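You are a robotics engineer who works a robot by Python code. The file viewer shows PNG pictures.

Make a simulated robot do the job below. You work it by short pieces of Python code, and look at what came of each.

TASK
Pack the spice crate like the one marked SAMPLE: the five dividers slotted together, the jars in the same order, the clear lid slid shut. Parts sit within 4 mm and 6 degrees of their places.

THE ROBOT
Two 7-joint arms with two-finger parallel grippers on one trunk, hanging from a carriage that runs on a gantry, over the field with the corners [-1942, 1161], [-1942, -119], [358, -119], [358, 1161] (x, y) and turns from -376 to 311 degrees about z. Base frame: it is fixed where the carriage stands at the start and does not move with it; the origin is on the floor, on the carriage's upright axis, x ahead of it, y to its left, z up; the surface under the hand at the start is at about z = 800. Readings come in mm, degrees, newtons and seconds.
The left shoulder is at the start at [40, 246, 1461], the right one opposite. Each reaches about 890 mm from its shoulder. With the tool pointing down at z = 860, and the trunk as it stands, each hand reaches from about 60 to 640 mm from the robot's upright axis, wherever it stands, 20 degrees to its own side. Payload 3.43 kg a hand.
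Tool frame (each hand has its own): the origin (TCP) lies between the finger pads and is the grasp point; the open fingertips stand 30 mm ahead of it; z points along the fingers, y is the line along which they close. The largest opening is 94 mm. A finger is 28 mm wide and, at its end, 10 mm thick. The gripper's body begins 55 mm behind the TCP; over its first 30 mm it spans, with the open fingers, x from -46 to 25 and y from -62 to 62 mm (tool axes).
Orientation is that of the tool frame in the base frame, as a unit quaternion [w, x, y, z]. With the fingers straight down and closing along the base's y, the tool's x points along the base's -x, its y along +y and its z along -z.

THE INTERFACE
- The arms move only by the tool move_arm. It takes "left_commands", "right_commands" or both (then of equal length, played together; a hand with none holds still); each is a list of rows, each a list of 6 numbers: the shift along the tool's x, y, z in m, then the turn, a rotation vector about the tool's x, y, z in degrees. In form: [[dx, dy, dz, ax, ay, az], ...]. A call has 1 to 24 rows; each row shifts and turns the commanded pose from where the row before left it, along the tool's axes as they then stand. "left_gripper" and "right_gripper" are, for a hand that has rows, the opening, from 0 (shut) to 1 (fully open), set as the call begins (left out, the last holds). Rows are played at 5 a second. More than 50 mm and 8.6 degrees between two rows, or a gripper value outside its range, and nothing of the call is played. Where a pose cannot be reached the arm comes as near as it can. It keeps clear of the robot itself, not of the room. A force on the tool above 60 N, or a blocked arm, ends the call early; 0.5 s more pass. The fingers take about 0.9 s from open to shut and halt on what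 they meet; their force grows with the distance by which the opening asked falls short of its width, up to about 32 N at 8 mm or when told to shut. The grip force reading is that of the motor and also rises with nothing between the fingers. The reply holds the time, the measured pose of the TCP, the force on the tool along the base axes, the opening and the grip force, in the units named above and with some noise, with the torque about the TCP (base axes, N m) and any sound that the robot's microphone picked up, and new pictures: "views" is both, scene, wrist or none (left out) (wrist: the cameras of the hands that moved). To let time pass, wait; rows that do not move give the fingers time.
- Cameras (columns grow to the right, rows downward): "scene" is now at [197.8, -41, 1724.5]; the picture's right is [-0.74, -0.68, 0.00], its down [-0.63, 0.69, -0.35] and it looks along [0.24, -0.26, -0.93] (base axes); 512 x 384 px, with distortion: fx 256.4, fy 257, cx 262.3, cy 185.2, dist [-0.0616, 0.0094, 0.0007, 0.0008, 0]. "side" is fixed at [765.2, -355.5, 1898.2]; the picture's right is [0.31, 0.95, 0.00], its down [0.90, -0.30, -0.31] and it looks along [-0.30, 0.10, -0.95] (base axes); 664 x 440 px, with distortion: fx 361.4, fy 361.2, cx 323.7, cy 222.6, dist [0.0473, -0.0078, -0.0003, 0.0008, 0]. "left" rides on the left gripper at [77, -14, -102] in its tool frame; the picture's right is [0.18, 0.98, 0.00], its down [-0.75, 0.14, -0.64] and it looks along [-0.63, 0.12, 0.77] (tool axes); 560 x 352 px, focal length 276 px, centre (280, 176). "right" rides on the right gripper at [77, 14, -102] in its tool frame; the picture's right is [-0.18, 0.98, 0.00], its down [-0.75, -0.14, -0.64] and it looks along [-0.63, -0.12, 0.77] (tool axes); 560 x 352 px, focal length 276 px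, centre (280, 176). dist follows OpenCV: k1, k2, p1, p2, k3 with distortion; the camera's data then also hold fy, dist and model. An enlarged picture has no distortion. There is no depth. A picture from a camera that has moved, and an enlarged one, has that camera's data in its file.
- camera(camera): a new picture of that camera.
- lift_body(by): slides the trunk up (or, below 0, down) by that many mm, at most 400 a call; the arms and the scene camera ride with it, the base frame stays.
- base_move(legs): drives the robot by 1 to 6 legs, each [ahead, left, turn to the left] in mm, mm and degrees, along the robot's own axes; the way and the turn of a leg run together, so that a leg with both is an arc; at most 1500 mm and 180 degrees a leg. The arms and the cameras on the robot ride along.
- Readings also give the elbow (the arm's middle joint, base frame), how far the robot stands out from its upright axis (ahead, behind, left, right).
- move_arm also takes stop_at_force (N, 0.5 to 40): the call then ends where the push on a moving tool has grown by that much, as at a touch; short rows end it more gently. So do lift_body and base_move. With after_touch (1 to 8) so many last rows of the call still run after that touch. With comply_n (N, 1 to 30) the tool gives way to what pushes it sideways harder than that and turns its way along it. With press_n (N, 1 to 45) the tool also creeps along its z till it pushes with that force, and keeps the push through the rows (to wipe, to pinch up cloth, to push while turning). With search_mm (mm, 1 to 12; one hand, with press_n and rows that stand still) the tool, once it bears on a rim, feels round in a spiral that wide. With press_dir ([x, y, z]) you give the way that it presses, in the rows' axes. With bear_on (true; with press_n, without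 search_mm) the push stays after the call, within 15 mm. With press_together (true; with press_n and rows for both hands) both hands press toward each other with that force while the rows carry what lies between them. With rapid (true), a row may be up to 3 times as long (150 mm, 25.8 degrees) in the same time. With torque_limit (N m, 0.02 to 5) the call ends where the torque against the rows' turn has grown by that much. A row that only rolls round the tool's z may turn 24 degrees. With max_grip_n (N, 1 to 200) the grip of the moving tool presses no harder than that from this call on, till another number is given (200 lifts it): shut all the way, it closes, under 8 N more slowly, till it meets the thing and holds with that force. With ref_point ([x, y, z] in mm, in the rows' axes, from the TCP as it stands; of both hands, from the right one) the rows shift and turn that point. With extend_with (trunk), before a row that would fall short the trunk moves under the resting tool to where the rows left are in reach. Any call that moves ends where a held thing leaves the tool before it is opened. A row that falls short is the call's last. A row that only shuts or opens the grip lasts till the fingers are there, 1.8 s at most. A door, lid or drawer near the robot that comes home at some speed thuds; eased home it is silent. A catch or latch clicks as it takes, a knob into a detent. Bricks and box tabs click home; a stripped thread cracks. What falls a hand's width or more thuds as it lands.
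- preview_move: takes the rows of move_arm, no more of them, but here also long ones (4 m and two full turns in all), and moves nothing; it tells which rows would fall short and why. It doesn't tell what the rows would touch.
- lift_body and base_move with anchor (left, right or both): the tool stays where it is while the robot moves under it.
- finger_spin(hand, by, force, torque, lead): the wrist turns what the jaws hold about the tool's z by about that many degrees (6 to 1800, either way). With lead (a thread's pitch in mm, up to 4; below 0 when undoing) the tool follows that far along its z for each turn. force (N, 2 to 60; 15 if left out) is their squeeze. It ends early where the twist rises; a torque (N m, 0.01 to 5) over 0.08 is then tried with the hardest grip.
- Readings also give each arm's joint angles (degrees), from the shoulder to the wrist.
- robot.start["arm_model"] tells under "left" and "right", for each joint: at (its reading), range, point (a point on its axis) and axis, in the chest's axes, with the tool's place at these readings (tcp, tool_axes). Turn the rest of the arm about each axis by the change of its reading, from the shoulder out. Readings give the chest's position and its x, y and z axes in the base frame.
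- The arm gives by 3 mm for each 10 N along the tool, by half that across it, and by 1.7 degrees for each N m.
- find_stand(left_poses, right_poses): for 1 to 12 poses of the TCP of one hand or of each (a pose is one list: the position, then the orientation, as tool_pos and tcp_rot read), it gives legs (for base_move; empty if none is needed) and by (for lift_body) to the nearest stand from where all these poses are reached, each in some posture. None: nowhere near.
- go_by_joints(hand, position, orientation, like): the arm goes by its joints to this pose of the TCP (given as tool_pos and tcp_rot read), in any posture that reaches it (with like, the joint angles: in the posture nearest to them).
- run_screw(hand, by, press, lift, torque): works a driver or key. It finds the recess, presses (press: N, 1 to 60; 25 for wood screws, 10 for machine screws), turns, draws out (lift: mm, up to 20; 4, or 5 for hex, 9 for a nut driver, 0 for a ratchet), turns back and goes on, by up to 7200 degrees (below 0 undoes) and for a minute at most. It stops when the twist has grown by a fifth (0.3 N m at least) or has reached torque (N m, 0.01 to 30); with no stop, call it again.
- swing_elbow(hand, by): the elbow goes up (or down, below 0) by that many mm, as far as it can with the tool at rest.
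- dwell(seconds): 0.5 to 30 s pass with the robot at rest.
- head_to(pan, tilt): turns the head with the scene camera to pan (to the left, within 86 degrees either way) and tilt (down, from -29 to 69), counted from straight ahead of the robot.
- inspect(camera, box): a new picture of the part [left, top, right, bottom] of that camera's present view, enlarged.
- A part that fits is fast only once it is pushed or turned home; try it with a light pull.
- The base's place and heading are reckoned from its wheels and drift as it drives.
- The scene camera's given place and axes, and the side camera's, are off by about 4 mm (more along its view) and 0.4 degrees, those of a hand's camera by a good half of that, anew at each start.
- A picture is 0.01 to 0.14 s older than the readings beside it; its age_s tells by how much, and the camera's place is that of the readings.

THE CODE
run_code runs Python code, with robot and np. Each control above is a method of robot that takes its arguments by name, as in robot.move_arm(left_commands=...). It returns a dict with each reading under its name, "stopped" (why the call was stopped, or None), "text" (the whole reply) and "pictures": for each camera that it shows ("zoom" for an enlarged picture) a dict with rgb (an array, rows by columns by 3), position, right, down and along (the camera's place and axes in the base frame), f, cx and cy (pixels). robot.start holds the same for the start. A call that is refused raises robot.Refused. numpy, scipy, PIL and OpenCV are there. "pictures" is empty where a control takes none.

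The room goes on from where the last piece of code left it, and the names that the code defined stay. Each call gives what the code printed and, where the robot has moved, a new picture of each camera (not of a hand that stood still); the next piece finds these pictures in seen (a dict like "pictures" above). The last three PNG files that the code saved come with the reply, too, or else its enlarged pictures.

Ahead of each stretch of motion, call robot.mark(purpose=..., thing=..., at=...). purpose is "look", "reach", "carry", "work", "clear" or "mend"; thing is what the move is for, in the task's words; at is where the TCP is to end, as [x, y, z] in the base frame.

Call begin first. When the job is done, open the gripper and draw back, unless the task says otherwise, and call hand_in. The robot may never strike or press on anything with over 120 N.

Request:
begin()

```text
The code runs in /workdir/runs/start0.
time_s: 0.0
left_tool_pos: [505.0, -43.8, 1064.1]
left_tcp_rot: [0.0, 0.0, 1.0, 0.0]
left_ft_force: [0.6, 0.4, 0.2]
left_torque: [-0.02, 0.03, -0.01]
left_finger_gap: 93.9
left_grasp_force: 0.0
left_joint angles: [27.9, -12.8, -37.0, 76.0, 24.8, -107.2, 14.5]
left_elbow: [212.9, 150.9, 1187.9]
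right_tool_pos: [342.4, -463.9, 1147.2]
right_tcp_rot: [0.0, 0.0, 1.0, -0.001]
right_ft_force: [1.3, -0.5, -0.3]
right_torque: [-0.05, 0.03, 0.03]
right_finger_gap: 93.8
right_grasp_force: 0.1
right_joint angles: [-26.1, 101.4, 9.1, 118.5, -69.8, 0.9, 122.1]
right_elbow: [99.8, -577.9, 1514.7]
trunk travel left (down, up): [-614.0, 167.0]
robot x, y, heading: [-1.7, -1.3, -0.1]
stands out: [551.0, 94.0, 315.0, 654.0]
chest position: [-0.1, 0.3, 1460.3]
chest axes: [[1.0, 0.0, 0.0], [0.0, 1.0, 0.0], [0.0, 0.0, 1.0]]
head pan, tilt: [-47.4, 69.2]
at 0 s; pictures: scene, right, left, side
```

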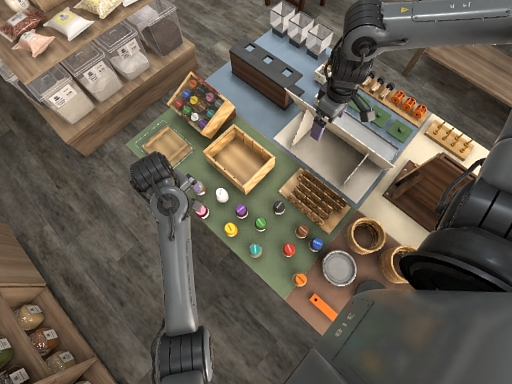

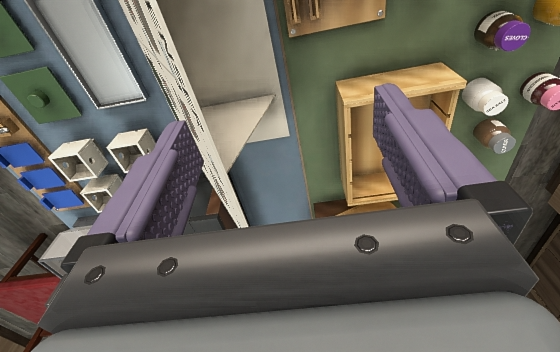

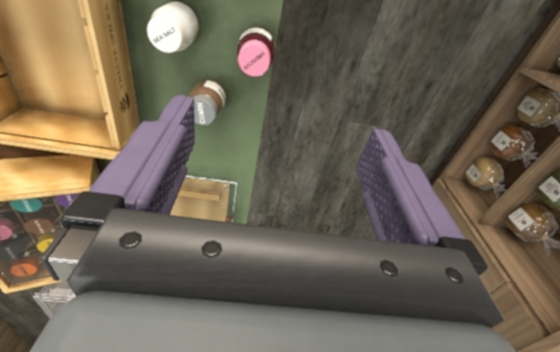

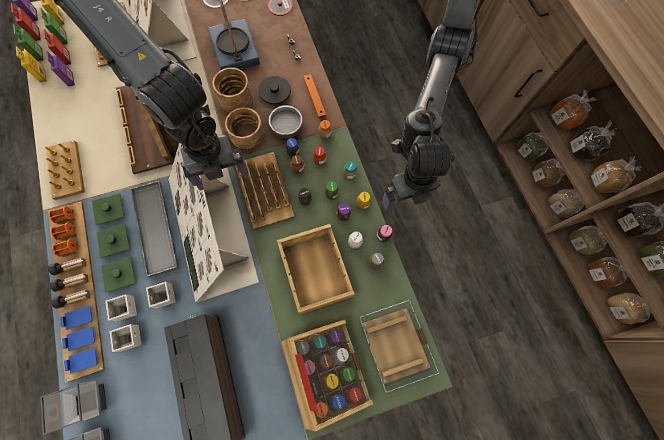

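```python
from PIL import Image
import json
print(robot.start.keys())
print(json.dumps(robot.start['arm_model'],default=lambda o:o.tolist())[:3000])
for k,p in robot.start['pictures'].items(): print(k,{a:b for a,b in p.items() if a!='rgb'})
r1=robot.inspect(camera='side',box=[275,310,385,440])
r2=robot.inspect(camera='side',box=[265,215,375,325])
r3=robot.inspect(camera='side',box=[220,140,320,240])
for r in (r1,r2,r3):
    print({a:b for a,b in r['pictures']['zoom'].items() if a!='rgb'}, r['pictures']['zoom']['rgb'].shape)
```

```text
dict_keys(['stopped', 'text', 'time_s', 'left_tool_pos', 'left_tcp_rot', 'left_ft_force', 'left_torque', 'left_finger_gap', 'left_grasp_force', 'left_joint angles', 'left_elbow', 'right_tool_pos', 'right_tcp_rot', 'right_ft_force', 'right_torque', 'right_finger_gap', 'right_grasp_force', 'right_joint angles', 'right_elbow', 'trunk travel left (down, up)', 'robot x, y, heading', 'stands out', 'chest position', 'chest axes', 'head pan, tilt', 'pictures', 'arm_model'])
{"left": {"at": [27.9, -12.85, -36.96, 76.01, 24.81, -107.23, 14.45], "range": [[-66.0, 170.0], [-23.0, 147.0], [-147.0, 147.0], [2.0, 144.0], [-84.0, 84.0], [-115.0, 115.0], [-172.0, 172.0]], "point": [[40.0, 173.2, 0.0], [40.0, 246.2, 0.0], [86.4, 223.6, -87.6], [214.7, 152.5, -276.5], [431.6, -26.0, -230.2], [503.9, -44.6, -207.1], [503.9, -44.6, -262.1]], "axis": [[0.0, -1.0, 0.0], [0.8838, 0.0, 0.4679], [-0.4562, 0.2223, 0.8617], [-0.6145, -0.779, -0.1244], [-0.287, 0.074, 0.9551], [-0.2495, -0.9684, 0.0], [-0.0003, 0.0001, 1.0]], "slides": [false, false, false, false, false, false, false], "tcp": [504.0, -44.7, -397.1], "tool_axes": [[-1.0, -0.0001, -0.0003], [-0.0001, 1.0, -0.0001], [0.0003, -0.0001, -1.0]]}, "right": {"at": [-26.13, 101.41, 9.09, 118.47, -69.84, 0.86,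 122.14], "range": [[-66.0, 170.0], [-23.0, 147.0], [-147.0, 147.0], [2.0, 144.0], [-84.0, 84.0], [-115.0, 115.0], [-172.0, 172.0]], "point": [[40.0, -173.2, 0.0], [40.0, -246.2, 0.0], [48.9, -345.8, 18.1], [99.4, -577.3, 50.9], [341.8, -463.8, -46.2], [342.4, -464.8, -124.3], [342.4, -464.8, -179.3]], "axis": [[0.0, -1.0, 0.0], [-0.8978, 0.0, 0.4404], [0.0871, -0.9803, 0.1775], [0.2844, 0.1953, 0.9386], [0.5316, -0.8468, 0.0151], [0.8469, 0.5317, -0.0001], [-0.0001, -0.0001, -1.0]], "slides": [false, false, false, false, false, false, false], "tcp": [342.4, -464.8, -314.3], "tool_axes": [[-1.0, 0.0003, 0.0001], [0.0003, 1.0, -0.0001], [-0.0001, -0.0001, -1.0]]}}
scene {'position': array([ 197.8,  -41. , 1724.5]), 'right': array([-0.7359, -0.6771,  0.    ]), 'down': array([-0.6331,  0.688 , -0.3549]), 'along': array([ 0.2403, -0.2612, -0.9349]), 'f': 256.4, 'cx': 262.3, 'cy': 185.2, 'fy': 257.0, 'dist': array([-0.0616,  0.0094,  0.0007,  0.0008,  0.    ]), 'model': 'radial', 'age_s': 0.037}
right {'position': array([ 264.6, -450.9, 1249. ]), 'right': array([ 1.846e-01,  9.829e-01, -8.000e-04]), 'down': array([ 0.7541, -0.1411,  0.6415]), 'along': array([ 0.6303, -0.119 , -0.7671]), 'f': 275.8, 'cx': 280.0, 'cy': 176.0, 'age_s': 0.03}
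left {'position': array([ 427.2,  -58.2, 1165.8]), 'right': array([-0.1838,  0.983 , -0.0012]), 'down': array([0.753 , 0.1415, 0.6426]), 'along': array([ 0.6318,  0.1173, -0.7661]), 'f': 275.8, 'cx': 280.0, 'cy': 176.0, 'age_s': 0.036}
side {'position': array([ 765.2, -355.5, 1898.2]), 'right': array([0.3136, 0.9495, 0.    ]), 'down': array([ 0.9015, -0.2978, -0.3141]), 'along': array([-0.2983,  0.0985, -0.9494]), 'f': 361.4, 'cx': 323.7, 'cy': 222.6, 'fy': 361.2, 'dist': array([ 0.0473, -0.0078, -0.0003,  0.0008,  0.    ]), 'model': 'radial', 'age_s': 0.052}
{'position': array([ 765.2, -355.5, 1898.2]), 'right': array([0.3136, 0.9495, 0.    ]), 'down': array([ 0.9015, -0.2978, -0.3141]), 'along': array([-0.2983,  0.0985, -0.9494]), 'f': 1252.7, 'cx': 310.4, 'cy': -302.1, 'age_s': 0.052} (441, 664, 3)
{'position': array([ 765.2, -355.5, 1898.2]), 'right': array([0.3136, 0.9495, 0.    ]), 'down': array([ 0.9015, -0.2978, -0.3141]), 'along': array([-0.2983,  0.0985, -0.9494]), 'f': 1451.8, 'cx': 346.8, 'cy': 30.4, 'age_s': 0.052} (441, 664, 3)
{'position': array([ 765.2, -355.5, 1898.2]), 'right': array([0.3136, 0.9495, 0.    ]), 'down': array([ 0.9015, -0.2978, -0.3141]), 'along': array([-0.2983,  0.0985, -0.9494]), 'f': 1594.7, 'cx': 568.1, 'cy': 363.6, 'age_s': 0.052} (441, 664, 3)
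at 0 s; pictures: 002_zoom.png, 003_zoom.png, 004_zoom.png
```

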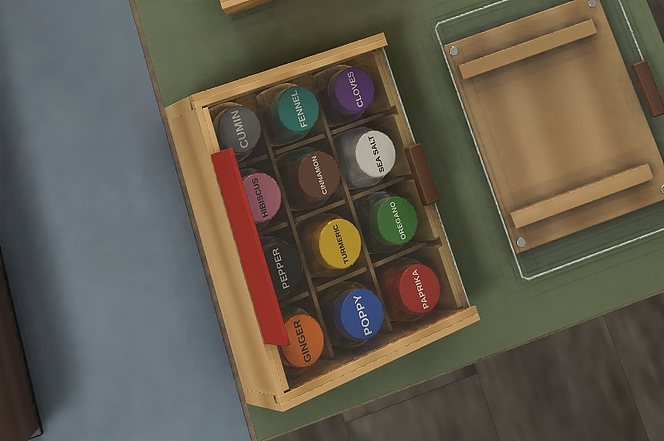

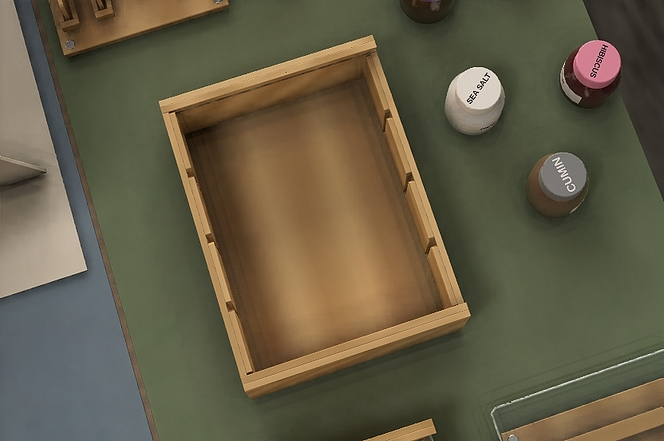

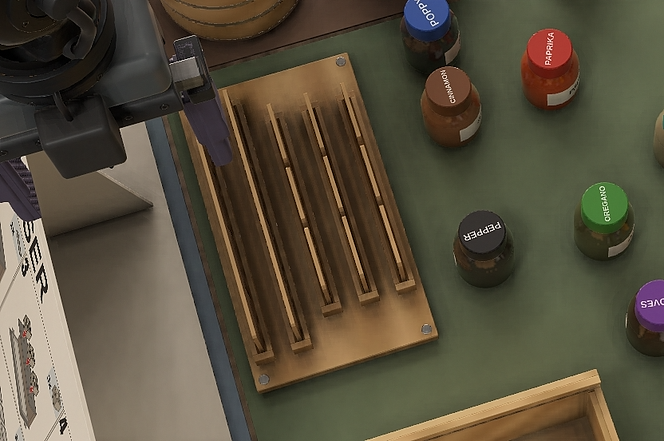

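```python
Z={}
Z['s_sample']=r1['pictures']['zoom'];Z['s_crate']=r2['pictures']['zoom'];Z['s_rack']=r3['pictures']['zoom']
Z['c_rack']=robot.inspect(camera='scene',box=[270,160,360,240])['pictures']['zoom']
Z['c_crate']=robot.inspect(camera='scene',box=[195,118,285,198])['pictures']['zoom']
Z['c_sample']=robot.inspect(camera='scene',box=[120,65,245,175])['pictures']['zoom']
```

```text
at 0 s; pictures: 005_zoom.png, 006_zoom.png, 007_zoom.png
```

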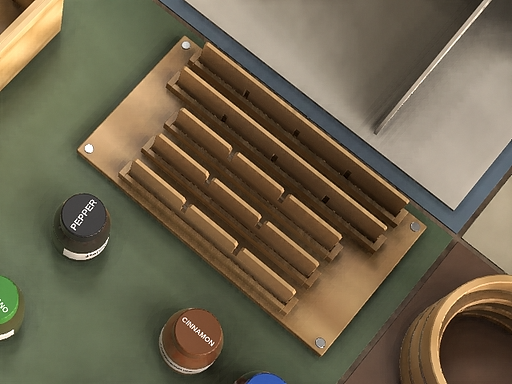

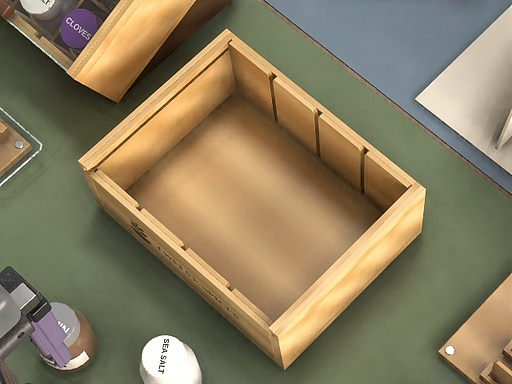

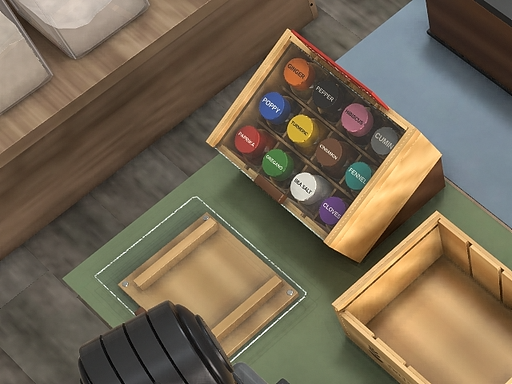

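```python
def zoom(cam,box,name=None):
    z=robot.inspect(camera=cam,box=[int(b) for b in box])['pictures']['zoom']
    if name: Z[name]=z
    return z
def ray(p,u,v):
    if 'dist' in p:
        import cv2
        K=np.array([[p['f'],0,p['cx']],[0,p['fy'],p['cy']],[0,0,1]])
        x,y=cv2.undistortPoints(np.array([[[u,v]]],float),K,p['dist'])[0,0]
    else:
        x=(u-p['cx'])/p['f'];y=(v-p['cy'])/p['f']
    d=x*p['right']+y*p['down']+p['along']
    return np.array(p['position'],float),d/np.linalg.norm(d)
def onz(p,u,v,z):
    o,d=ray(p,u,v);return o+d*(z-o[2])/d[2]
def tri(*obs):
    A=np.zeros((3,3));b=np.zeros(3);R=[]
    for p,u,v in obs:
        o,d=ray(p,u,v);M=np.eye(3)-np.outer(d,d);A+=M;b+=M@o;R.append((o,M))
    X=np.linalg.solve(A,b)
    return X,[float(np.linalg.norm(M@(X-o))) for o,M in R]
def proj(p,X):
    X=np.array(X,float)-p['position']
    x=X@p['right']/(X@p['along']);y=X@p['down']/(X@p['along'])
    if 'dist' in p:
        k1,k2,p1,p2,k3=p['dist'];r2=x*x+y*y;s=1+k1*r2+k2*r2*r2+k3*r2**3
        x,y=x*s+2*p1*x*y+p2*(r2+2*x*x),y*s+p1*(r2+2*y*y)+2*p2*x*y
        return np.array([p['f']*x+p['cx'],p['fy']*y+p['cy']])
    return np.array([p['f']*x+p['cx'],p['f']*y+p['cy']])
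np.set_printoptions(precision=1,suppress=True)
def show(p,name,box=None,s=2):
    im=Image.fromarray(p['rgb'])
    if box: im=im.crop(box)
    im=im.resize((int(im.width*s),int(im.height*s)),Image.BICUBIC);im.save(name+'.png')
for n,(a,b) in dict(c1=((159,102),(425,189)),c2=((373,35),(272,331)),c3=((469,315),(79,161)),c4=((245,391),(228,29))).items():
    print(n,tri((Z['s_crate'],*a),(Z['c_crate'],*b)))
for n,(a,b) in dict(c1=((341,62),(320,343)),c2=((426,329),(89,148)),c3=((264,380),(186,45))).items():
    print(n,tri((Z['s_rack'],*a),(Z['c_rack'],*b)))
zoom('side',[268,220,365,275],'s_crateA');zoom('side',[275,265,372,320],'s_crateB');zoom('side',[350,295,450,395],'s_lid')
```

```text
c1 (array([ 454.7, -394.5,  875.4]), [2.7678597322737657, 2.767859732273758])
c2 (array([ 457.4, -229.4,  882.3]), [3.978399319117712, 3.978399319117723])
c3 (array([ 670.4, -230.6,  873.7]), [3.6381842461015124, 3.6381842461015355])
c4 (array([ 670.6, -395. ,  874.5]), [2.776970620317238, 2.7769706203170426])
c1 (array([ 135.7, -329.9,  804.8]), [1.9469467794396076, 1.946946779439551])
c2 (array([ 366.2, -329.6,  806.2]), [2.735858487565316, 2.735858487565329])
c3 (array([ 366.8, -451.6,  806. ]), [2.5106347098948727, 2.510634709894767])
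at 0 s; pictures: 008_zoom.png, 009_zoom.png, 010_zoom.png
```

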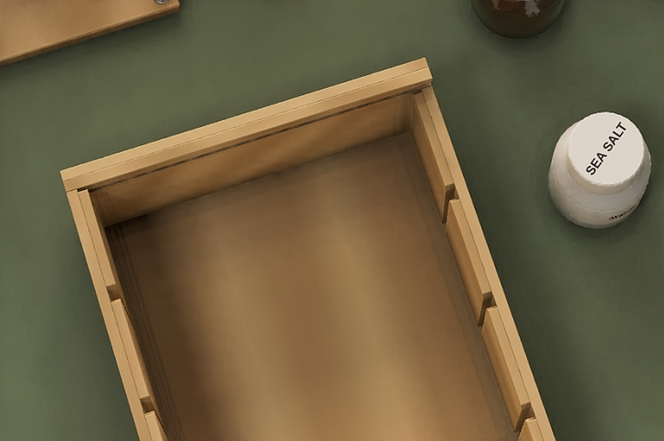

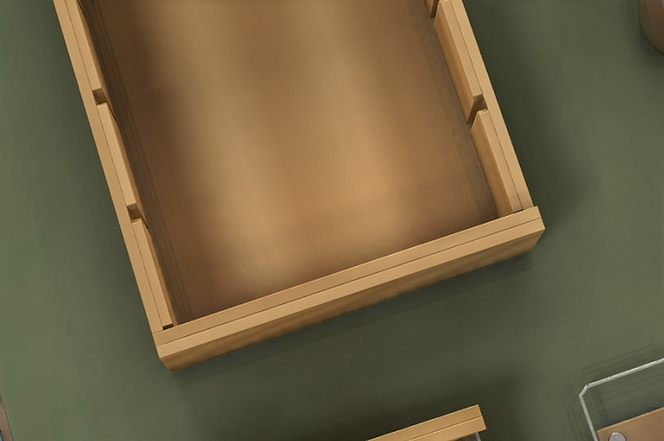

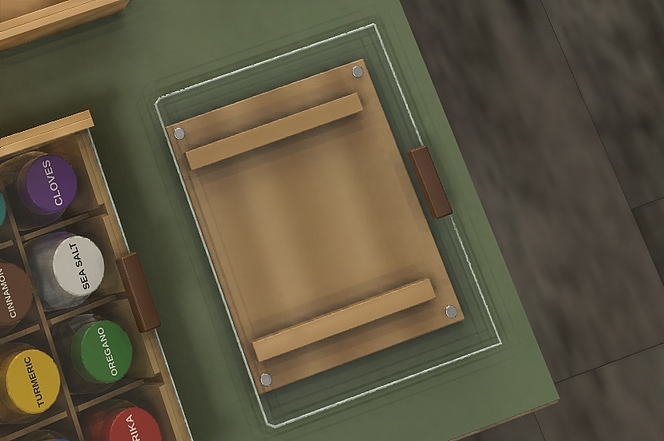

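```python
zoom('right',[320,50,480,220],'r0_crate');zoom('left',[0,0,280,176],'l0_crate');zoom('scene',[282,165,342,225],'c_rack2')
```

```text
at 0 s; pictures: 011_zoom.png, 012_zoom.png, 013_zoom.png
```

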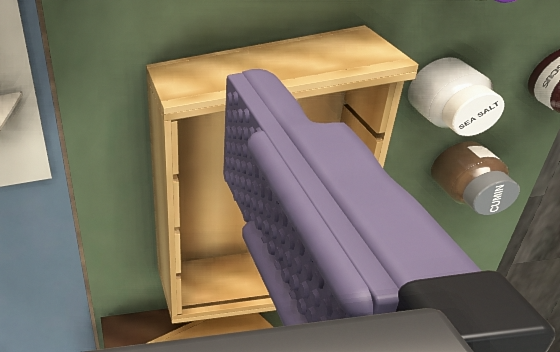

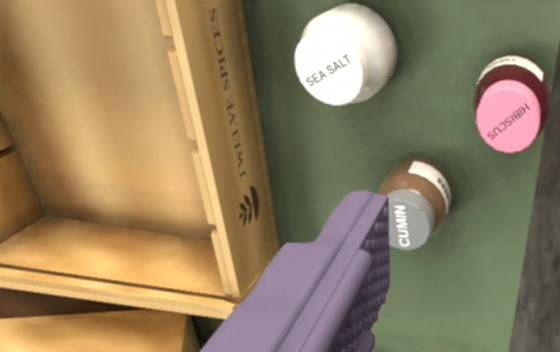

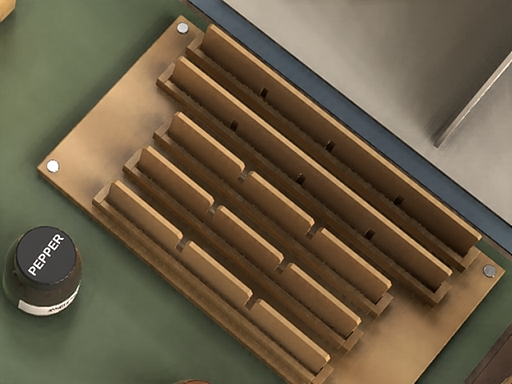

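```python
zoom('side',[280,110,400,275],'s_jars');zoom('scene',[185,175,335,295],'c_jars');zoom('scene',[165,70,240,140],'c_sample2')
```

```text
at 0 s; pictures: 014_zoom.png, 015_zoom.png, 016_zoom.png
```

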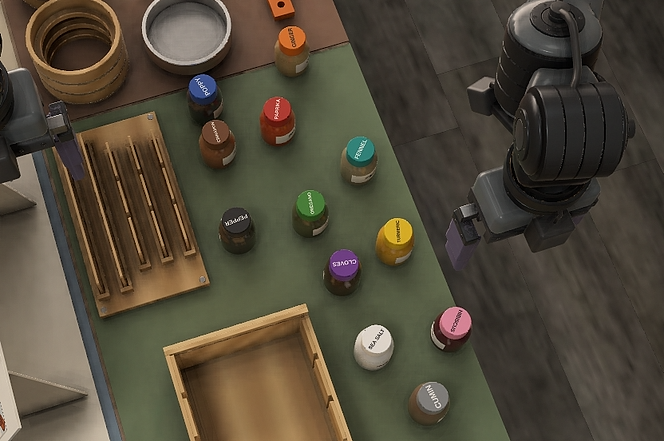

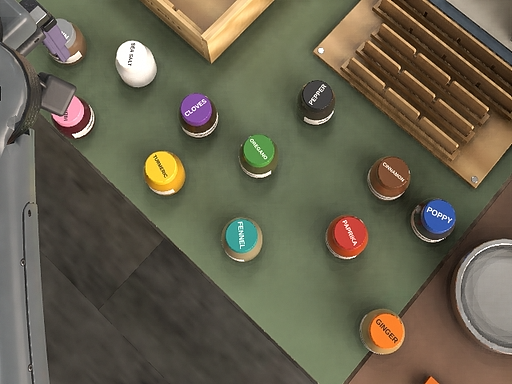

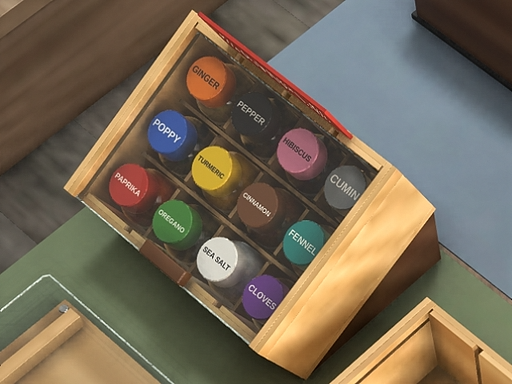

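```python
JP=dict(ginger=((292,37),(384,331)),poppy=((203,86),(438,215)),paprika=((277,109),(350,232)),cinnamon=((216,133),(393,172)),fennel=((361,150),(242,235)),oregano=((311,203),(260,149)),pepper=((237,220),(318,95)),turmeric=((398,231),(161,166)),cloves=((344,263),(196,107)),salt=((377,339),(130,55)))
for n,(a,b) in JP.items(): print(n,*tri((Z['s_jars'],*a),(Z['c_jars'],*b)))
print('salt',tri((Z['r0_crate'],478,114),(Z['l0_crate'],329,72),(Z['s_crate'],481,87)))
print('cumin',tri((Z['r0_crate'],494,194),(Z['l0_crate'],404,221),(Z['s_crate'],565,174)))
print('hib',tri((Z['l0_crate'],509,116),(Z['s_crate'],597,62)))
print('rack short1 +x',tri((Z['s_rack'],404,277),(Z['c_rack2'],119,183)))
print('rack short1 -x',tri((Z['s_rack'],343,85),(Z['c_rack2'],329,358)))
print('rack short3 +x',tri((Z['s_rack'],328,300),(Z['c_rack2'],178,114)))
print('rack long1 +x',tri((Z['s_rack'],297,338),(Z['c_rack2'],183,58)))
print('rack long2 +x',tri((Z['s_rack'],258,350),(Z['c_rack2'],213,27)))
print('lid c',tri((Z['s_lid'],501,343),(Z['c_sample'],95,276)))
print('lid c',tri((Z['s_lid'],156,102),(Z['c_sample'],306,293)))
print('lid screw',tri((Z['s_lid'],179,133),(Z['c_sample'],291,292)))
print('lid screw',tri((Z['s_lid'],265,380),(Z['c_sample'],206,216)))
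print('sample corners',tri((Z['s_sample'],383,34),(Z['c_sample'],331,246)),tri((Z['s_sample'],191,96),(Z['c_sample'],420,130)),tri((Z['s_sample'],480,319),(Z['c_sample'],206,140)))
zoom('side',[150,120,290,320],'s_board');zoom('scene',[260,80,420,220],'c_board');zoom('right',[0,0,330,230],'r0_board')
```

```text
ginger [ 112.4 -131.9  854.7] [3.2444262571785485, 3.244426257178557]
poppy [ 144.4 -258.2  855.8] [2.227488611550553, 2.227488611550625]
paprika [ 201.6 -182.   854. ] [1.9652271367578724, 1.9652271367579557]
cinnamon [ 208.7 -261.9  852.4] [1.8064960315343004, 1.8064960315343315]
fennel [ 283.6 -102.9  850.1] [1.6591206220033168, 1.6591206220033863]
oregano [ 331.7 -182.7  852.9] [1.5494063437111103, 1.5494063437111187]
pepper [ 325.4 -271.7  853.1] [1.7294711444359772, 1.7294711444361268]
turmeric [397.5 -97.2 853.1] [2.398650731734076, 2.398650731734027]
cloves [ 415.5 -170.1  853.6] [2.4835540355101737, 2.4835540355102412]
salt [ 513.2 -164.   853.1] [3.5044919673828936, 3.5044919673828865]
salt (array([ 513.5, -163.1,  856.4]), [4.31356559529863, 6.1601331212684975, 3.779109728118989])
cumin (array([ 593.5, -126. ,  853.4]), [3.9291450737585416, 5.219323889621649, 3.9499445343366255])
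hib (array([522.3, -72.4, 855.2]), [4.6662773938067295, 4.666277393806808])
rack short1 +x (array([ 328.9, -337. ,  828.2]), [1.2320354022342166, 1.2320354022341906])
rack short1 -x (array([ 175.2, -335.2,  841.6]), [0.9726361044359157, 0.9726361044358061])
rack short3 +x (array([ 330.4, -393. ,  830.9]), [0.4276113134570723, 0.4276113134569685])
rack long1 +x (array([ 351.1, -421.9,  831.5]), [0.8830025178117645, 0.8830025178119512])
rack long2 +x (array([ 350.9, -450.3,  830.4]), [0.6698232957712578, 0.6698232957712738])
lid c (array([939. , -76.7, 816.6]), [4.123317331764222, 4.123317331764252])
lid c (array([ 734.9, -231.6,  818.9]), [3.647211180444226, 3.6472111804441862])
lid screw (array([ 757.6, -222.8,  805.2]), [3.3171812379587173, 3.317181237958827])
lid screw (array([ 914.1, -223. ,  807.5]), [4.120549167778929, 4.120549167778911])
sample corners (array([ 728.4, -280. ,  871.6]), [2.6341899110181997, 2.634189911018067]) (array([ 728.1, -433. ,  933. ]), [2.5105932045725283, 2.5105932045723924]) (array([ 943.9, -278.5,  875.4]), [3.9080526571298098, 3.9080526571297782])
at 0 s; pictures: 017_zoom.png, 018_zoom.png, 019_zoom.png
```

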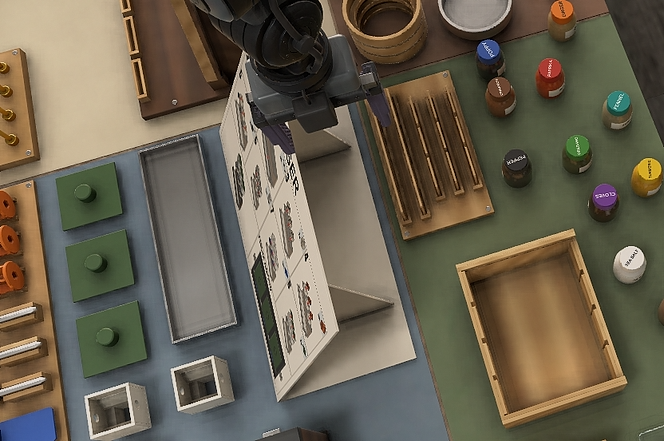

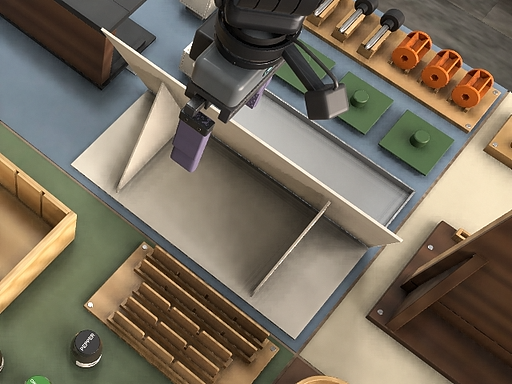

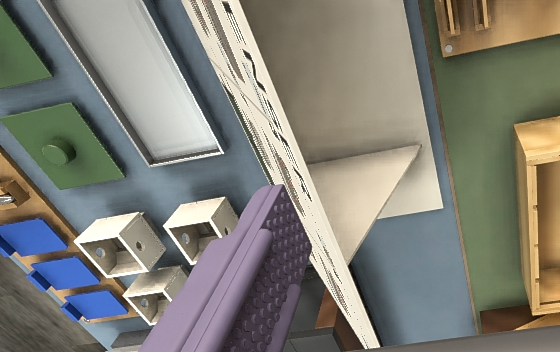

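```python
print('board top +x',tri((Z['s_board'],339,331),(Z['c_board'],102,29)))
print('board base',tri((Z['s_board'],416,358),(Z['c_board'],71,165),(Z['r0_board'],443,209)))
print('board top -x',onz(Z['c_board'],402,240,1040))
from scipy.spatial.transform import Rotation as Rot
from scipy.optimize import least_squares
AM=robot.start['arm_model']
def fk(h,q,full=False):
    m=AM[h];R=np.eye(3);t=np.zeros(3);pts=[]
    for i in range(7):
        a=np.array(m['axis'][i],float);a/=np.linalg.norm(a);p=np.array(m['point'][i],float)
        pts.append(R@p+t)
        Ri=Rot.from_rotvec(a*np.radians(q[i]-m['at'][i])).as_matrix()
        t=t+R@(p-Ri@p);R=R@Ri
    P=R@np.array(m['tcp'])+t;A=R@np.array(m['tool_axes']).T
    return (P,A,pts) if full else (P,A)
def Rdown(yaw):
    # yaw: direction (deg) of the tool's x axis (camera side) in the base frame
    c,s=np.cos(np.radians(yaw)),np.sin(np.radians(yaw))
    return np.array([[c,s,0],[s,-c,0],[0,0,-1.]])
def quat(R):
    x,y,z,w=Rot.from_matrix(R).as_quat();return [w,x,y,z]
def Rq(q): return Rot.from_quat([q[1],q[2],q[3],q[0]]).as_matrix()
def ik(h,P,R,stand,q0):
    x,y,hd,cz=stand;Rb=Rot.from_euler('z',hd,degrees=True).as_matrix()
    Pc=Rb.T@(np.array(P,float)-[x,y,cz]);Rc=Rb.T@R
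    lo,hi=np.array(AM[h]['range']).T
    def f(q):
        p,A=fk(h,q);return np.r_[p-Pc,300*Rot.from_matrix(A.T@Rc).as_rotvec(),0.02*(q-q0)*[1,1,1,0,1,0,0]]
    s=least_squares(f,np.clip(q0,lo+1.1,hi-1.1),bounds=(lo+1,hi-1))
    return s.x,np.linalg.norm(s.fun[:6])
print(Rdown(180),quat(Rdown(180)))
for h in ('left','right'):
    print(h,fk(h,robot.start[h+'_joint angles'],True))
def pose(P,yaw): return list(map(float,P))+quat(Rdown(yaw))
print(robot.find_stand(right_poses=[pose([250,-450,850],180),pose([250,-337,850],180),pose([612,-312,860],90),pose([512,-312,860],90),pose([112,-132,870],180),pose([637,-362,880],180)],left_poses=[pose([837,-80,850],180),pose([563,-230,890],180),pose([593,-126,870],180)]))
```

```text
board top +x (array([ 542. , -524.7, 1063. ]), [1.7262495161728446, 1.726249516173073])
board base (array([ 541.6, -485.3,  798.9]), [3.3592558181686227, 3.0688594134596436, 0.31309877371867945])
board top -x [ 121.3 -543.4 1040. ]
[[-1.  0.  0.]
 [ 0.  1.  0.]
 [ 0.  0. -1.]] [np.float64(0.0), np.float64(6.123233995736766e-17), np.float64(1.0), np.float64(0.0)]
left (array([ 504.1,  -44.4, -397.4]), array([[-1., -0.,  0.],
       [-0.,  1.,  0.],
       [-0.,  0., -1.]]), [array([ 40. , 173.2,   0. ]), array([ 40. , 246.2,   0. ]), array([ 86.4, 223.7, -87.6]), array([ 214.7,  152.8, -276.6]), array([ 431.6,  -25.8, -230.5]), array([ 503.9,  -44.5, -207.4]), array([ 503.9,  -44.4, -262.4])])
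right (array([ 342.6, -464.4, -314.1]), array([[-1., -0.,  0.],
       [-0.,  1.,  0.],
       [-0.,  0., -1.]]), [array([  40. , -173.2,    0. ]), array([  40. , -246.2,    0. ]), array([  48.9, -345.8,   18.1]), array([  99.3, -577.3,   50.9]), array([ 341.8, -463.7,  -46. ]), array([ 342.4, -464.6, -124.1]), array([ 342.5, -464.5, -179.1])])
{'stopped': None, 'text': 'legs: [[358.3, -75.0, 0.0], [0.0, 0.0, -15.0]]\nby: -100.0', 'legs': [[358.3, -75.0, 0.0], [0.0, 0.0, -15.0]], 'by': -100.0, 'pictures': {}}
at 0 s; pictures: scene, side
```

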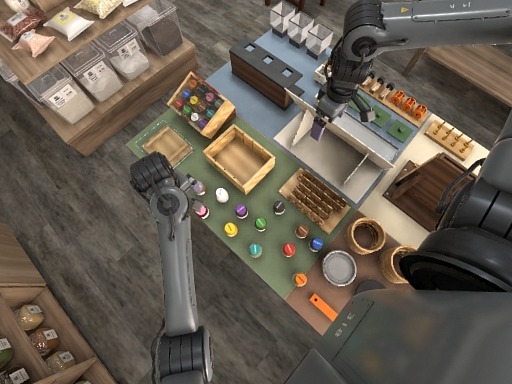

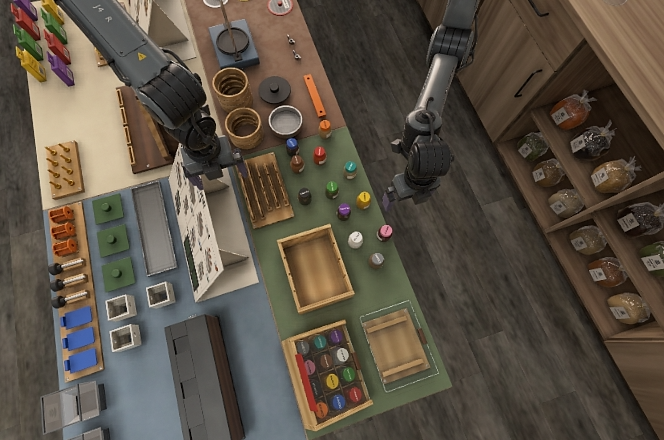

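```python
def wristdist(h,P,stand):
    x,y,hd,cz=stand;Rb=Rot.from_euler('z',hd,degrees=True).as_matrix()
    S=Rb@np.array([40,246.2 if h=='left' else -246.2,0])+[x,y,cz]
    return np.linalg.norm(np.array(P)+[0,0,190]-S)
RT=[([250,-450,850],180),([250,-337,850],180),([250,-337,960],180),([613,-312,860],90),([513,-312,860],90),([513,-312,950],90),([563,-337,860],180),([112,-132,875],150),([112,-132,960],150),([325,-271,875],150),([637,-362,885],135),([637,-262,885],135)]
LT=[([837,-77,850],90),([563,-90,900],90),([563,-230,900],90),([593,-126,875],90),([415,-170,875],90),([488,-362,885],90)]
for stand in [(358,100,-90,1400),(358,60,-75,1400),(330,40,-60,1400),(300,20,-50,1400),(358,50,-60,1400),(358,0,-60,1400)]:
    print(stand)
    for h,T,q0 in (('right',RT,np.array([10,40,0,90,0,-60,0.])),('left',LT,np.array([10,40,0,90,0,-60,0.]))):
        print(h,[int(wristdist(h,P,stand)) for P,_ in T])
stand=(340,50,-65,1400)
for h,T in (('right',RT),('left',LT)):
    for P,yaw in T:
        q,e=ik(h,P,Rdown(yaw),stand,np.array([10,40,0,90,0,-60,0.]))
        print(h,P,yaw,q,round(e,1))
zoom('side',[90,0,300,150]);
```

```text
(358, 100, -90, 1400)
right [639, 553, 489, 715, 649, 605, 695, 386, 315, 516, 748, 696]
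left [450, 346, 426, 383, 448, 545]
(358, 60, -75, 1400)
right [556, 480, 404, 654, 584, 535, 629, 347, 266, 449, 681, 640]
left [457, 358, 444, 396, 462, 565]
(330, 40, -60, 1400)
right [502, 436, 351, 622, 549, 496, 593, 336, 251, 413, 644, 613]
left [496, 379, 473, 421, 472, 593]
(300, 20, -50, 1400)
right [470, 413, 321, 607, 533, 478, 576, 337, 253, 397, 626, 603]
left [533, 393, 490, 439, 472, 604]
(358, 50, -60, 1400)
right [503, 435, 349, 604, 534, 480, 577, 339, 256, 405, 627, 593]
left [486, 386, 482, 426, 488, 605]
(358, 0, -60, 1400)
right [471, 411, 319, 589, 517, 461, 559, 340, 256, 388, 608, 582]
left [466, 358, 445, 397, 458, 564]
right [250, -450, 850] 180 [ -2.5  -0.2   6.3  94.3   3.2 -91.8 -74.6] 0.0
right [250, -337, 850] 180 [-20.3   0.5  -1.3 110.3   4.  -90.  -67.6] 0.0
right [250, -337, 960] 180 [ -18.4    7.1   -6.7  126.6   14.9 -108.1  -70.5] 0.0
right [613, -312, 860] 90 [ 19.8 -15.2 -37.   61.4  -6.  -86.1  70.6] 0.0
right [513, -312, 860] 90 [  6.5  -4.5 -33.1  84.1  -6.2 -92.   64.6] 0.0
right [513, -312, 950] 90 [   7.    -5.7  -33.2   97.1   -3.3 -106.1   61.7] 0.0
right [563, -337, 860] 180 [ 15.2 -10.  -32.9  70.9  -6.3 -89.  -24.5] 0.0
right [112, -132, 875] 150 [-40.8  68.4 -35.2 132.5 -21.6 -57.2  55.5] 0.0
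right [112, -132, 960] 150 [ -54.3   -8.2   -4.3  143.    83.   -82.  -122.1] 20.0
right [325, -271, 875] 150 [-20.7   8.2 -20.5 115.7   1.2 -93.4 -14.1] 0.0
right [637, -362, 885] 135 [ 28.7 -18.9 -31.4  51.3  -5.2 -85.2  21.3] 0.0
right [637, -262, 885] 135 [ 18.2 -17.4 -42.3  65.1  -7.3 -90.1  32.4] 0.0
left [837, -77, 850] 90 [-10.8  -4.7  24.7 103.3  10.1 -91.5 -60.2] 0.0
left [563, -90, 900] 90 [-28.4  15.7 -26.4 126.1   1.7 -93.9   3.8] 0.0
left [563, -230, 900] 90 [ -6.7   3.3 -27.2 107.2  -1.  -99.7   3.4] 0.0
left [593, -126, 875] 90 [-23.8   9.5 -20.4 118.    1.4 -92.4  -3.9] 0.0
left [415, -170, 875] 90 [ -7.3   7.4 -50.9 105.9 -10.7 -95.6  36.9] 0.0
left [488, -362, 885] 90 [ 13.5  -9.6 -33.4  77.   -6.3 -93.5  15.9] 0.0
at 0 s; pictures: 022_zoom.png
```

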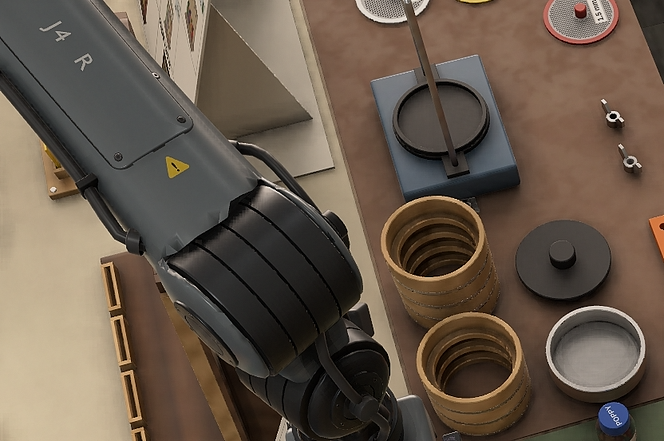

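```python
def best_ik(h,P,R,stand):
    out=[]
    for q0 in ([10,30,0,90,0,-70,0.],[-20,60,-30,120,0,-60,30.]):
        q,e=ik(h,P,R,stand,np.array(q0));lo,hi=np.array(AM[h]['range']).T
        m=min((q-lo)[:6].min(),(hi-q)[:6].min())
        out.append((m-10*e,q,e))
    return max(out,key=lambda t:t[0])
RT=[([250,-450,850],180),([250,-337,950],180),([613,-312,855],90),([513,-312,940],90),([613,-312,960],90),([563,-337,860],180),([112,-132,875],150),([112,-132,945],150),([200,-182,945],150),([637,-362,885],135)]
LT=[([837,-77,850],90),([563,-90,900],90),([563,-230,900],90),([522,-72,950],90),([398,-97,950],90),([488,-362,885],90),([637,-362,885],90)]
for stand in [(355,100,-75,1400),(355,60,-70,1400),(355,60,-70,1430),(355,80,-65,1400),(355,110,-65,1400),(355,110,-55,1400),(355,140,-55,1400),(355,70,-80,1400)]:
    print(stand,[int(best_ik('right',P,Rdown(y),stand)[0]) for P,y in RT],[int(best_ik('left',P,Rdown(y),stand)[0]) for P,y in LT])
```

```text
(355, 100, -75, 1400) [22, 7, 0, 12, 0, 6, 16, 4, 9, -224] [23, 19, 15, 10, 7, 14, 19]
(355, 60, -70, 1400) [23, 7, 5, 10, 5, 11, 12, 0, 3, 1] [22, 17, 15, 8, 8, 14, 19]
(355, 60, -70, 1430) [23, 12, 4, 15, 5, 10, 18, 5, 8, 0] [26, 21, 20, 13, 13, 14, 19]
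(355, 80, -65, 1400) [23, 7, 8, 10, 8, 13, 12, 0, 3, 5] [19, 18, 15, 11, 7, 9, 16]
(355, 110, -65, 1400) [24, 7, 8, 11, 8, 13, 14, 2, 5, 4] [21, 17, 15, 9, 7, 6, 14]
(355, 110, -55, 1400) [23, 8, 15, 9, 10, 18, 13, 0, 3, 12] [23, 15, 16, 8, 7, -63, 6]
(355, 140, -55, 1400) [24, 7, 14, 10, 11, 18, 14, 2, 6, 13] [23, 15, 14, 7, 7, -271, 2]
(355, 70, -80, 1400) [21, 7, -131, 10, -152, 3, 16, 3, 8, -387] [36, 13, 15, 5, 9, 18, 18]
at 0 s; pictures: none, as the robot has not moved
```

```python
for stand in [(352,60,-60,1460),(352,80,-60,1460),(352,90,-60,1440),(352,90,-60,1425),(352,40,-62,1460)]:
    print(stand,[int(best_ik('right',P,Rdown(y),stand)[0]) for P,y in RT],[int(best_ik('left',P,Rdown(y),stand)[0]) for P,y in LT])
    print(best_ik('right',[613,-312,850],Rdown(90),stand)[1],best_ik('right',[250,-450,850],Rdown(180),stand)[1],best_ik('left',[563,-362,880],Rdown(90),stand)[1])
```

```text
(352, 60, -60, 1460) [22, 19, 11, 19, 12, 16, 22, 9, 12, 8] [20, 28, 24, 21, 17, 7, 14]
[ 19.7 -11.9 -33.2  52.7  -5.3 -75.5  70.2] [ -3.5  -0.6  15.6  85.7  -2.6 -82.2 -73.1] [ 19.9 -11.3 -30.5  57.9  -4.9 -80.6   7.1]
(352, 80, -60, 1460) [23, 18, 10, 19, 11, 16, 23, 10, 14, 8] [21, 27, 22, 19, 17, 5, 12]
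[ 22.1 -12.2 -31.1  49.5  -5.8 -74.5  68.7] [ -0.3   0.3  16.4  82.2  -2.9 -82.  -73.5] [ 24.1 -13.5 -29.8  50.9  -5.2 -78.3   7.5]
(352, 90, -60, 1440) [23, 14, 11, 16, 11, 15, 19, 7, 11, 8] [21, 23, 21, 16, 13, 4, 12]
[ 21.7 -11.7 -29.8  53.6  -5.5 -78.1  67.1] [  0.7   0.3  16.6  84.4  -0.4 -85.2 -76.2] [ 25.  -14.2 -29.2  52.5  -4.6 -81.    6.8]
(352, 90, -60, 1425) [23, 12, 11, 14, 11, 16, 17, 4, 8, 8] [21, 21, 19, 13, 11, 4, 12]
[ 20.7 -11.5 -29.6  57.5  -4.8 -81.   66.3] [  0.4   0.   16.3  87.2   1.5 -87.6 -77.9] [ 24.2 -13.9 -29.1  56.1  -4.3 -83.9   6.3]
(352, 40, -62, 1460) [22, 19, 10, 18, 11, 15, 22, 9, 12, 6] [24, 28, 24, 18, 17, 11, 17]
[ 18.8 -13.1 -36.7  52.9  -4.6 -75.6  71.1] [ -5.4  -0.8  12.3  87.7  -2.8 -82.2 -71.5] [ 14.9  -8.1 -29.7  66.1  -4.7 -83.    7.4]
at 0 s; pictures: none, as the robot has not moved
```

```python
robot.mark(purpose='reach',thing='dividers',at=[119,-478,1147])
r=robot.base_move(legs=[[292,230,-60]])
print(r['text'])
S=r
```

```text
time_s: 3.2
left_tool_pos: [570.6, -403.5, 1063.6]
left_tcp_rot: [0.0, 0.498, 0.867, 0.0]
left_ft_force: [0.3, 0.2, -0.2]
left_torque: [-0.03, 0.0, -0.01]
left_finger_gap: 93.9
left_grasp_force: 0.0
left_joint angles: [27.9, -12.8, -37.0, 76.0, 24.8, -107.2, 14.5]
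left_elbow: [597.9, -56.4, 1184.6]
right_tool_pos: [126.5, -476.0, 1147.3]
right_tcp_rot: [0.0, 0.498, 0.867, 0.0]
right_ft_force: [0.3, -0.7, 0.2]
right_torque: [0.01, 0.0, 0.0]
right_finger_gap: 93.8
right_grasp_force: 0.0
right_joint angles: [-26.1, 101.4, 9.1, 118.5, -69.8, 0.9, 122.1]
right_elbow: [-91.2, -321.0, 1512.4]
trunk travel left (down, up): [-614.0, 167.0]
robot x, y, heading: [357.1, 54.5, -59.5]
stands out: [551.0, 94.0, 315.0, 654.0]
chest position: [356.4, 53.2, 1461.3]
chest axes: [[0.5039, -0.8638, 0.0001], [0.8638, 0.5039, 0.0], [0.0, 0.0001, 1.0]]
head pan, tilt: [-47.4, 69.2]
at 3 s; pictures: scene, right, left, side
```

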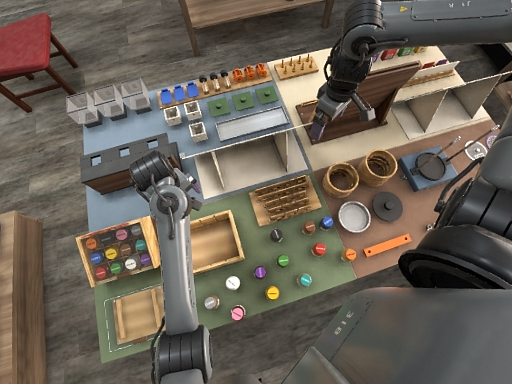

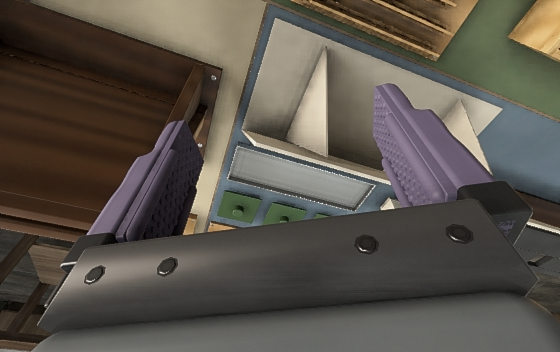

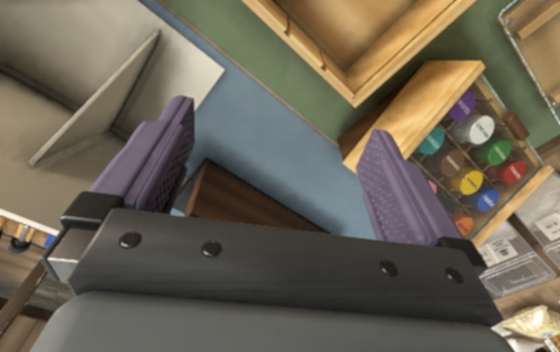

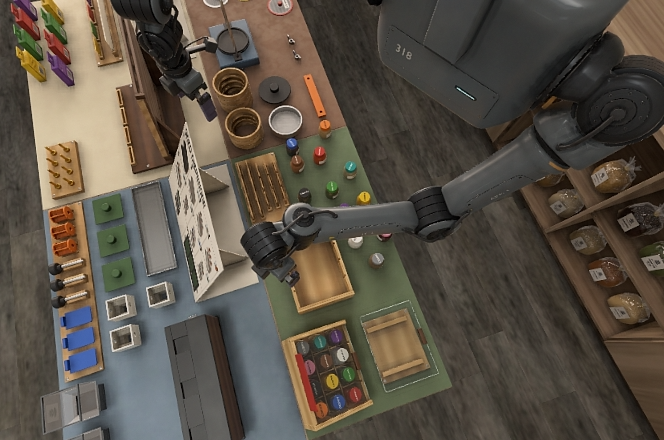

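```python
zoom('scene',[245,168,330,232],'c1_rack');zoom('side',[228,147,300,232],'s1_rack');zoom('scene',[200,205,365,325],'c1_jars')
```

```text
at 3 s; pictures: 025_zoom.png, 026_zoom.png, 027_zoom.png
```

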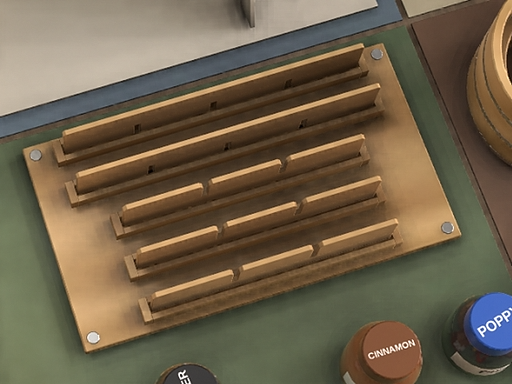

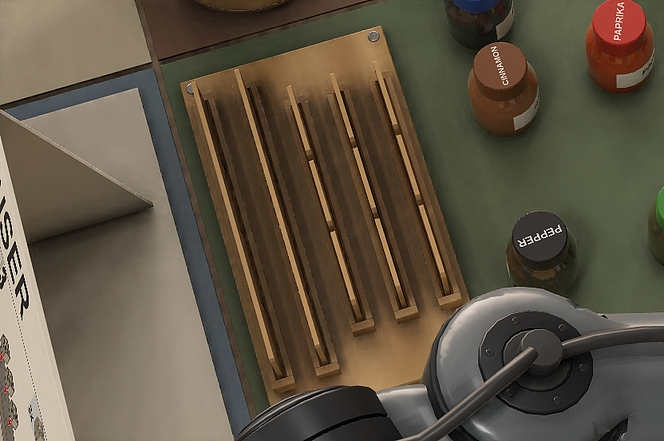

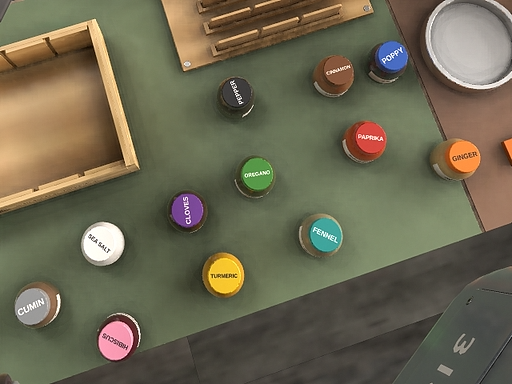

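```python
from scipy.spatial.transform import Slerp
CMD={h:[np.array(S[h+'_tool_pos'],float),Rq(S[h+'_tcp_rot'])] for h in ('left','right')}
def meas(h,r=None):
    r=r or S
    return np.array(r[h+'_tool_pos'],float),Rq(r[h+'_tcp_rot'])
def yawof(R): return np.degrees(np.arctan2(R[1,0],R[0,0]))
def asR(y): return Rdown(y) if np.isscalar(y) else np.array(y)
def dense(start,wps,blend=25):
    # polyline through the waypoints with rounded corners; orientation is spread along it
    Ps=[start[0]]+[np.array(w[0],float) for w in wps];Rs=[start[1]]+[asR(w[1]) for w in wps]
    sl=Slerp(np.arange(len(Rs)),Rot.from_matrix(np.array(Rs)))
    pts=[];us=[];n=len(Ps)
    def lin(u):
        i=min(int(u),n-2);return Ps[i]+(Ps[i+1]-Ps[i])*(u-i)
    U=np.linspace(0,n-1,200*(n-1)+1);pts=np.array([lin(u) for u in U])
    for i in range(1,n-1):
        b=wps[i-1][2] if len(wps[i-1])>2 else blend
        l0=np.linalg.norm(Ps[i]-Ps[i-1]);l1=np.linalg.norm(Ps[i+1]-Ps[i])
        if b<=0 or l0<1e-6 or l1<1e-6: continue
        a0=min(b/l0,.5);a1=min(b/l1,.5)
        idx=np.where((U>=i-a0)&(U<=i+a1))[0];A=lin(i-a0);B=lin(i+a1)
        for k in idx:
            t=0.5*(U[k]-(i-a0))/a0 if U[k]<=i else 0.5+0.5*(U[k]-i)/a1
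            pts[k]=(1-t)**2*A+2*t*(1-t)*Ps[i]+t*t*B
    return pts,sl(U)
def plan(h,wps,v=42,w=8.0,n=None,blend=25):
    pts,rots=dense(CMD[h],wps,blend)
    dl=np.linalg.norm(np.diff(pts,axis=0),axis=1);da=np.degrees((rots[:-1].inv()*rots[1:]).magnitude())
    c=np.r_[0,np.cumsum(np.maximum(dl/v,da/w)+1e-9)]
    def prof(n):
        wt=np.ones(n)
        if n>=3: wt[0]=.55;wt[-1]=.45
        if n>=6: wt[-2]=.8;wt[-1]=.35
        return wt
    if n is None:
        n=1
        while c[-1]/prof(n).sum()>1: n+=1
    s=np.cumsum(prof(n));s=s/s[-1]*c[-1]
    k=np.interp(s,c,np.arange(len(c)));out=[]
    for x in k:
        i=min(int(x),len(c)-2);f=x-i
        out.append((pts[i]*(1-f)+pts[i+1]*f,(rots[i]*Rot.from_rotvec(f*(rots[i].inv()*rots[i+1]).as_rotvec())).as_matrix()))
    return out
def torows(h,poses):
    P,R=CMD[h];rows=[]
    for P2,R2 in poses:
        rows.append([float(x) for x in np.r_[R.T@(P2-P)/1000,np.degrees(Rot.from_matrix(R.T@R2).as_rotvec())]]);P,R=P2,R2
    return rows
def status(r,hs):
    print('t',r['time_s'],'stopped:',r['stopped'])
    for h in hs:
        P,R=meas(h,r);e=np.degrees(Rot.from_matrix(R@CMD[h][1].T).as_rotvec())
        print(' ',h,'P',P,'yaw %.2f'%yawof(R),'err',P-CMD[h][0],np.array2string(e,precision=2),'F',r[h+'_ft_force'],'T',r[h+'_torque'],'gap',r[h+'_finger_gap'],'grip',r[h+'_grasp_force'],'q',np.round(r[h+'_joint angles']).astype(int).tolist())
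def go(left=None,right=None,lg=None,rg=None,v=42,w=8.0,preview=False,hold=0,blend=25,**kw):
    global S
    W={h:x for h,x in (('left',left),('right',right)) if x is not None}
    n=max(len(plan(h,x,v,w,blend=blend)) for h,x in W.items())
    PL={h:plan(h,x,v,w,n,blend) for h,x in W.items()}
    for h in PL: PL[h]+= [PL[h][-1]]*hold
    rows={h:torows(h,p) for h,p in PL.items()};n+=hold
    if preview:
        print(n,'rows',robot.preview_move(**{h+'_commands':rows[h][:24] for h in rows})['text']);return
    for i in range(0,n,24):
        a={h+'_commands':rows[h][i:i+24] for h in rows}
        if lg is not None: a['left_gripper']=lg/94
        if rg is not None: a['right_gripper']=rg/94
        S=robot.move_arm(**a,**kw)
        for h in PL: CMD[h]=list(PL[h][min(i+24,n)-1])
        if S['stopped']:
            print(S['text'])
            for h in PL: CMD[h]=list(meas(h))
            break
    status(S,W);return S
go(left=[([750,-160,1090],45)],right=[([215,-375,1050],160),([252,-337,950],180)],preview=True)
```

```text
11 rows left hand would fall short: row 1, 2, 3, 4, 5, 6, 7, 8, 9, 10, 11 (row 1: the arm would meet the robot's body; short by 7.0 mm and 2.0 degrees; another posture of the arm reaches the last pose; with extend_with the robot looks for a place from which the rows are in reach)
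right hand would fall short: row 8, 9, 10, 11 (row 8: joint 1, 2 at its end (1 is at the shoulder); short by 3.0 mm and 0.0 degrees; another posture of the arm reaches the last pose; with extend_with the robot looks for a place from which the rows are in reach)
at 3 s; pictures: scene, side
```

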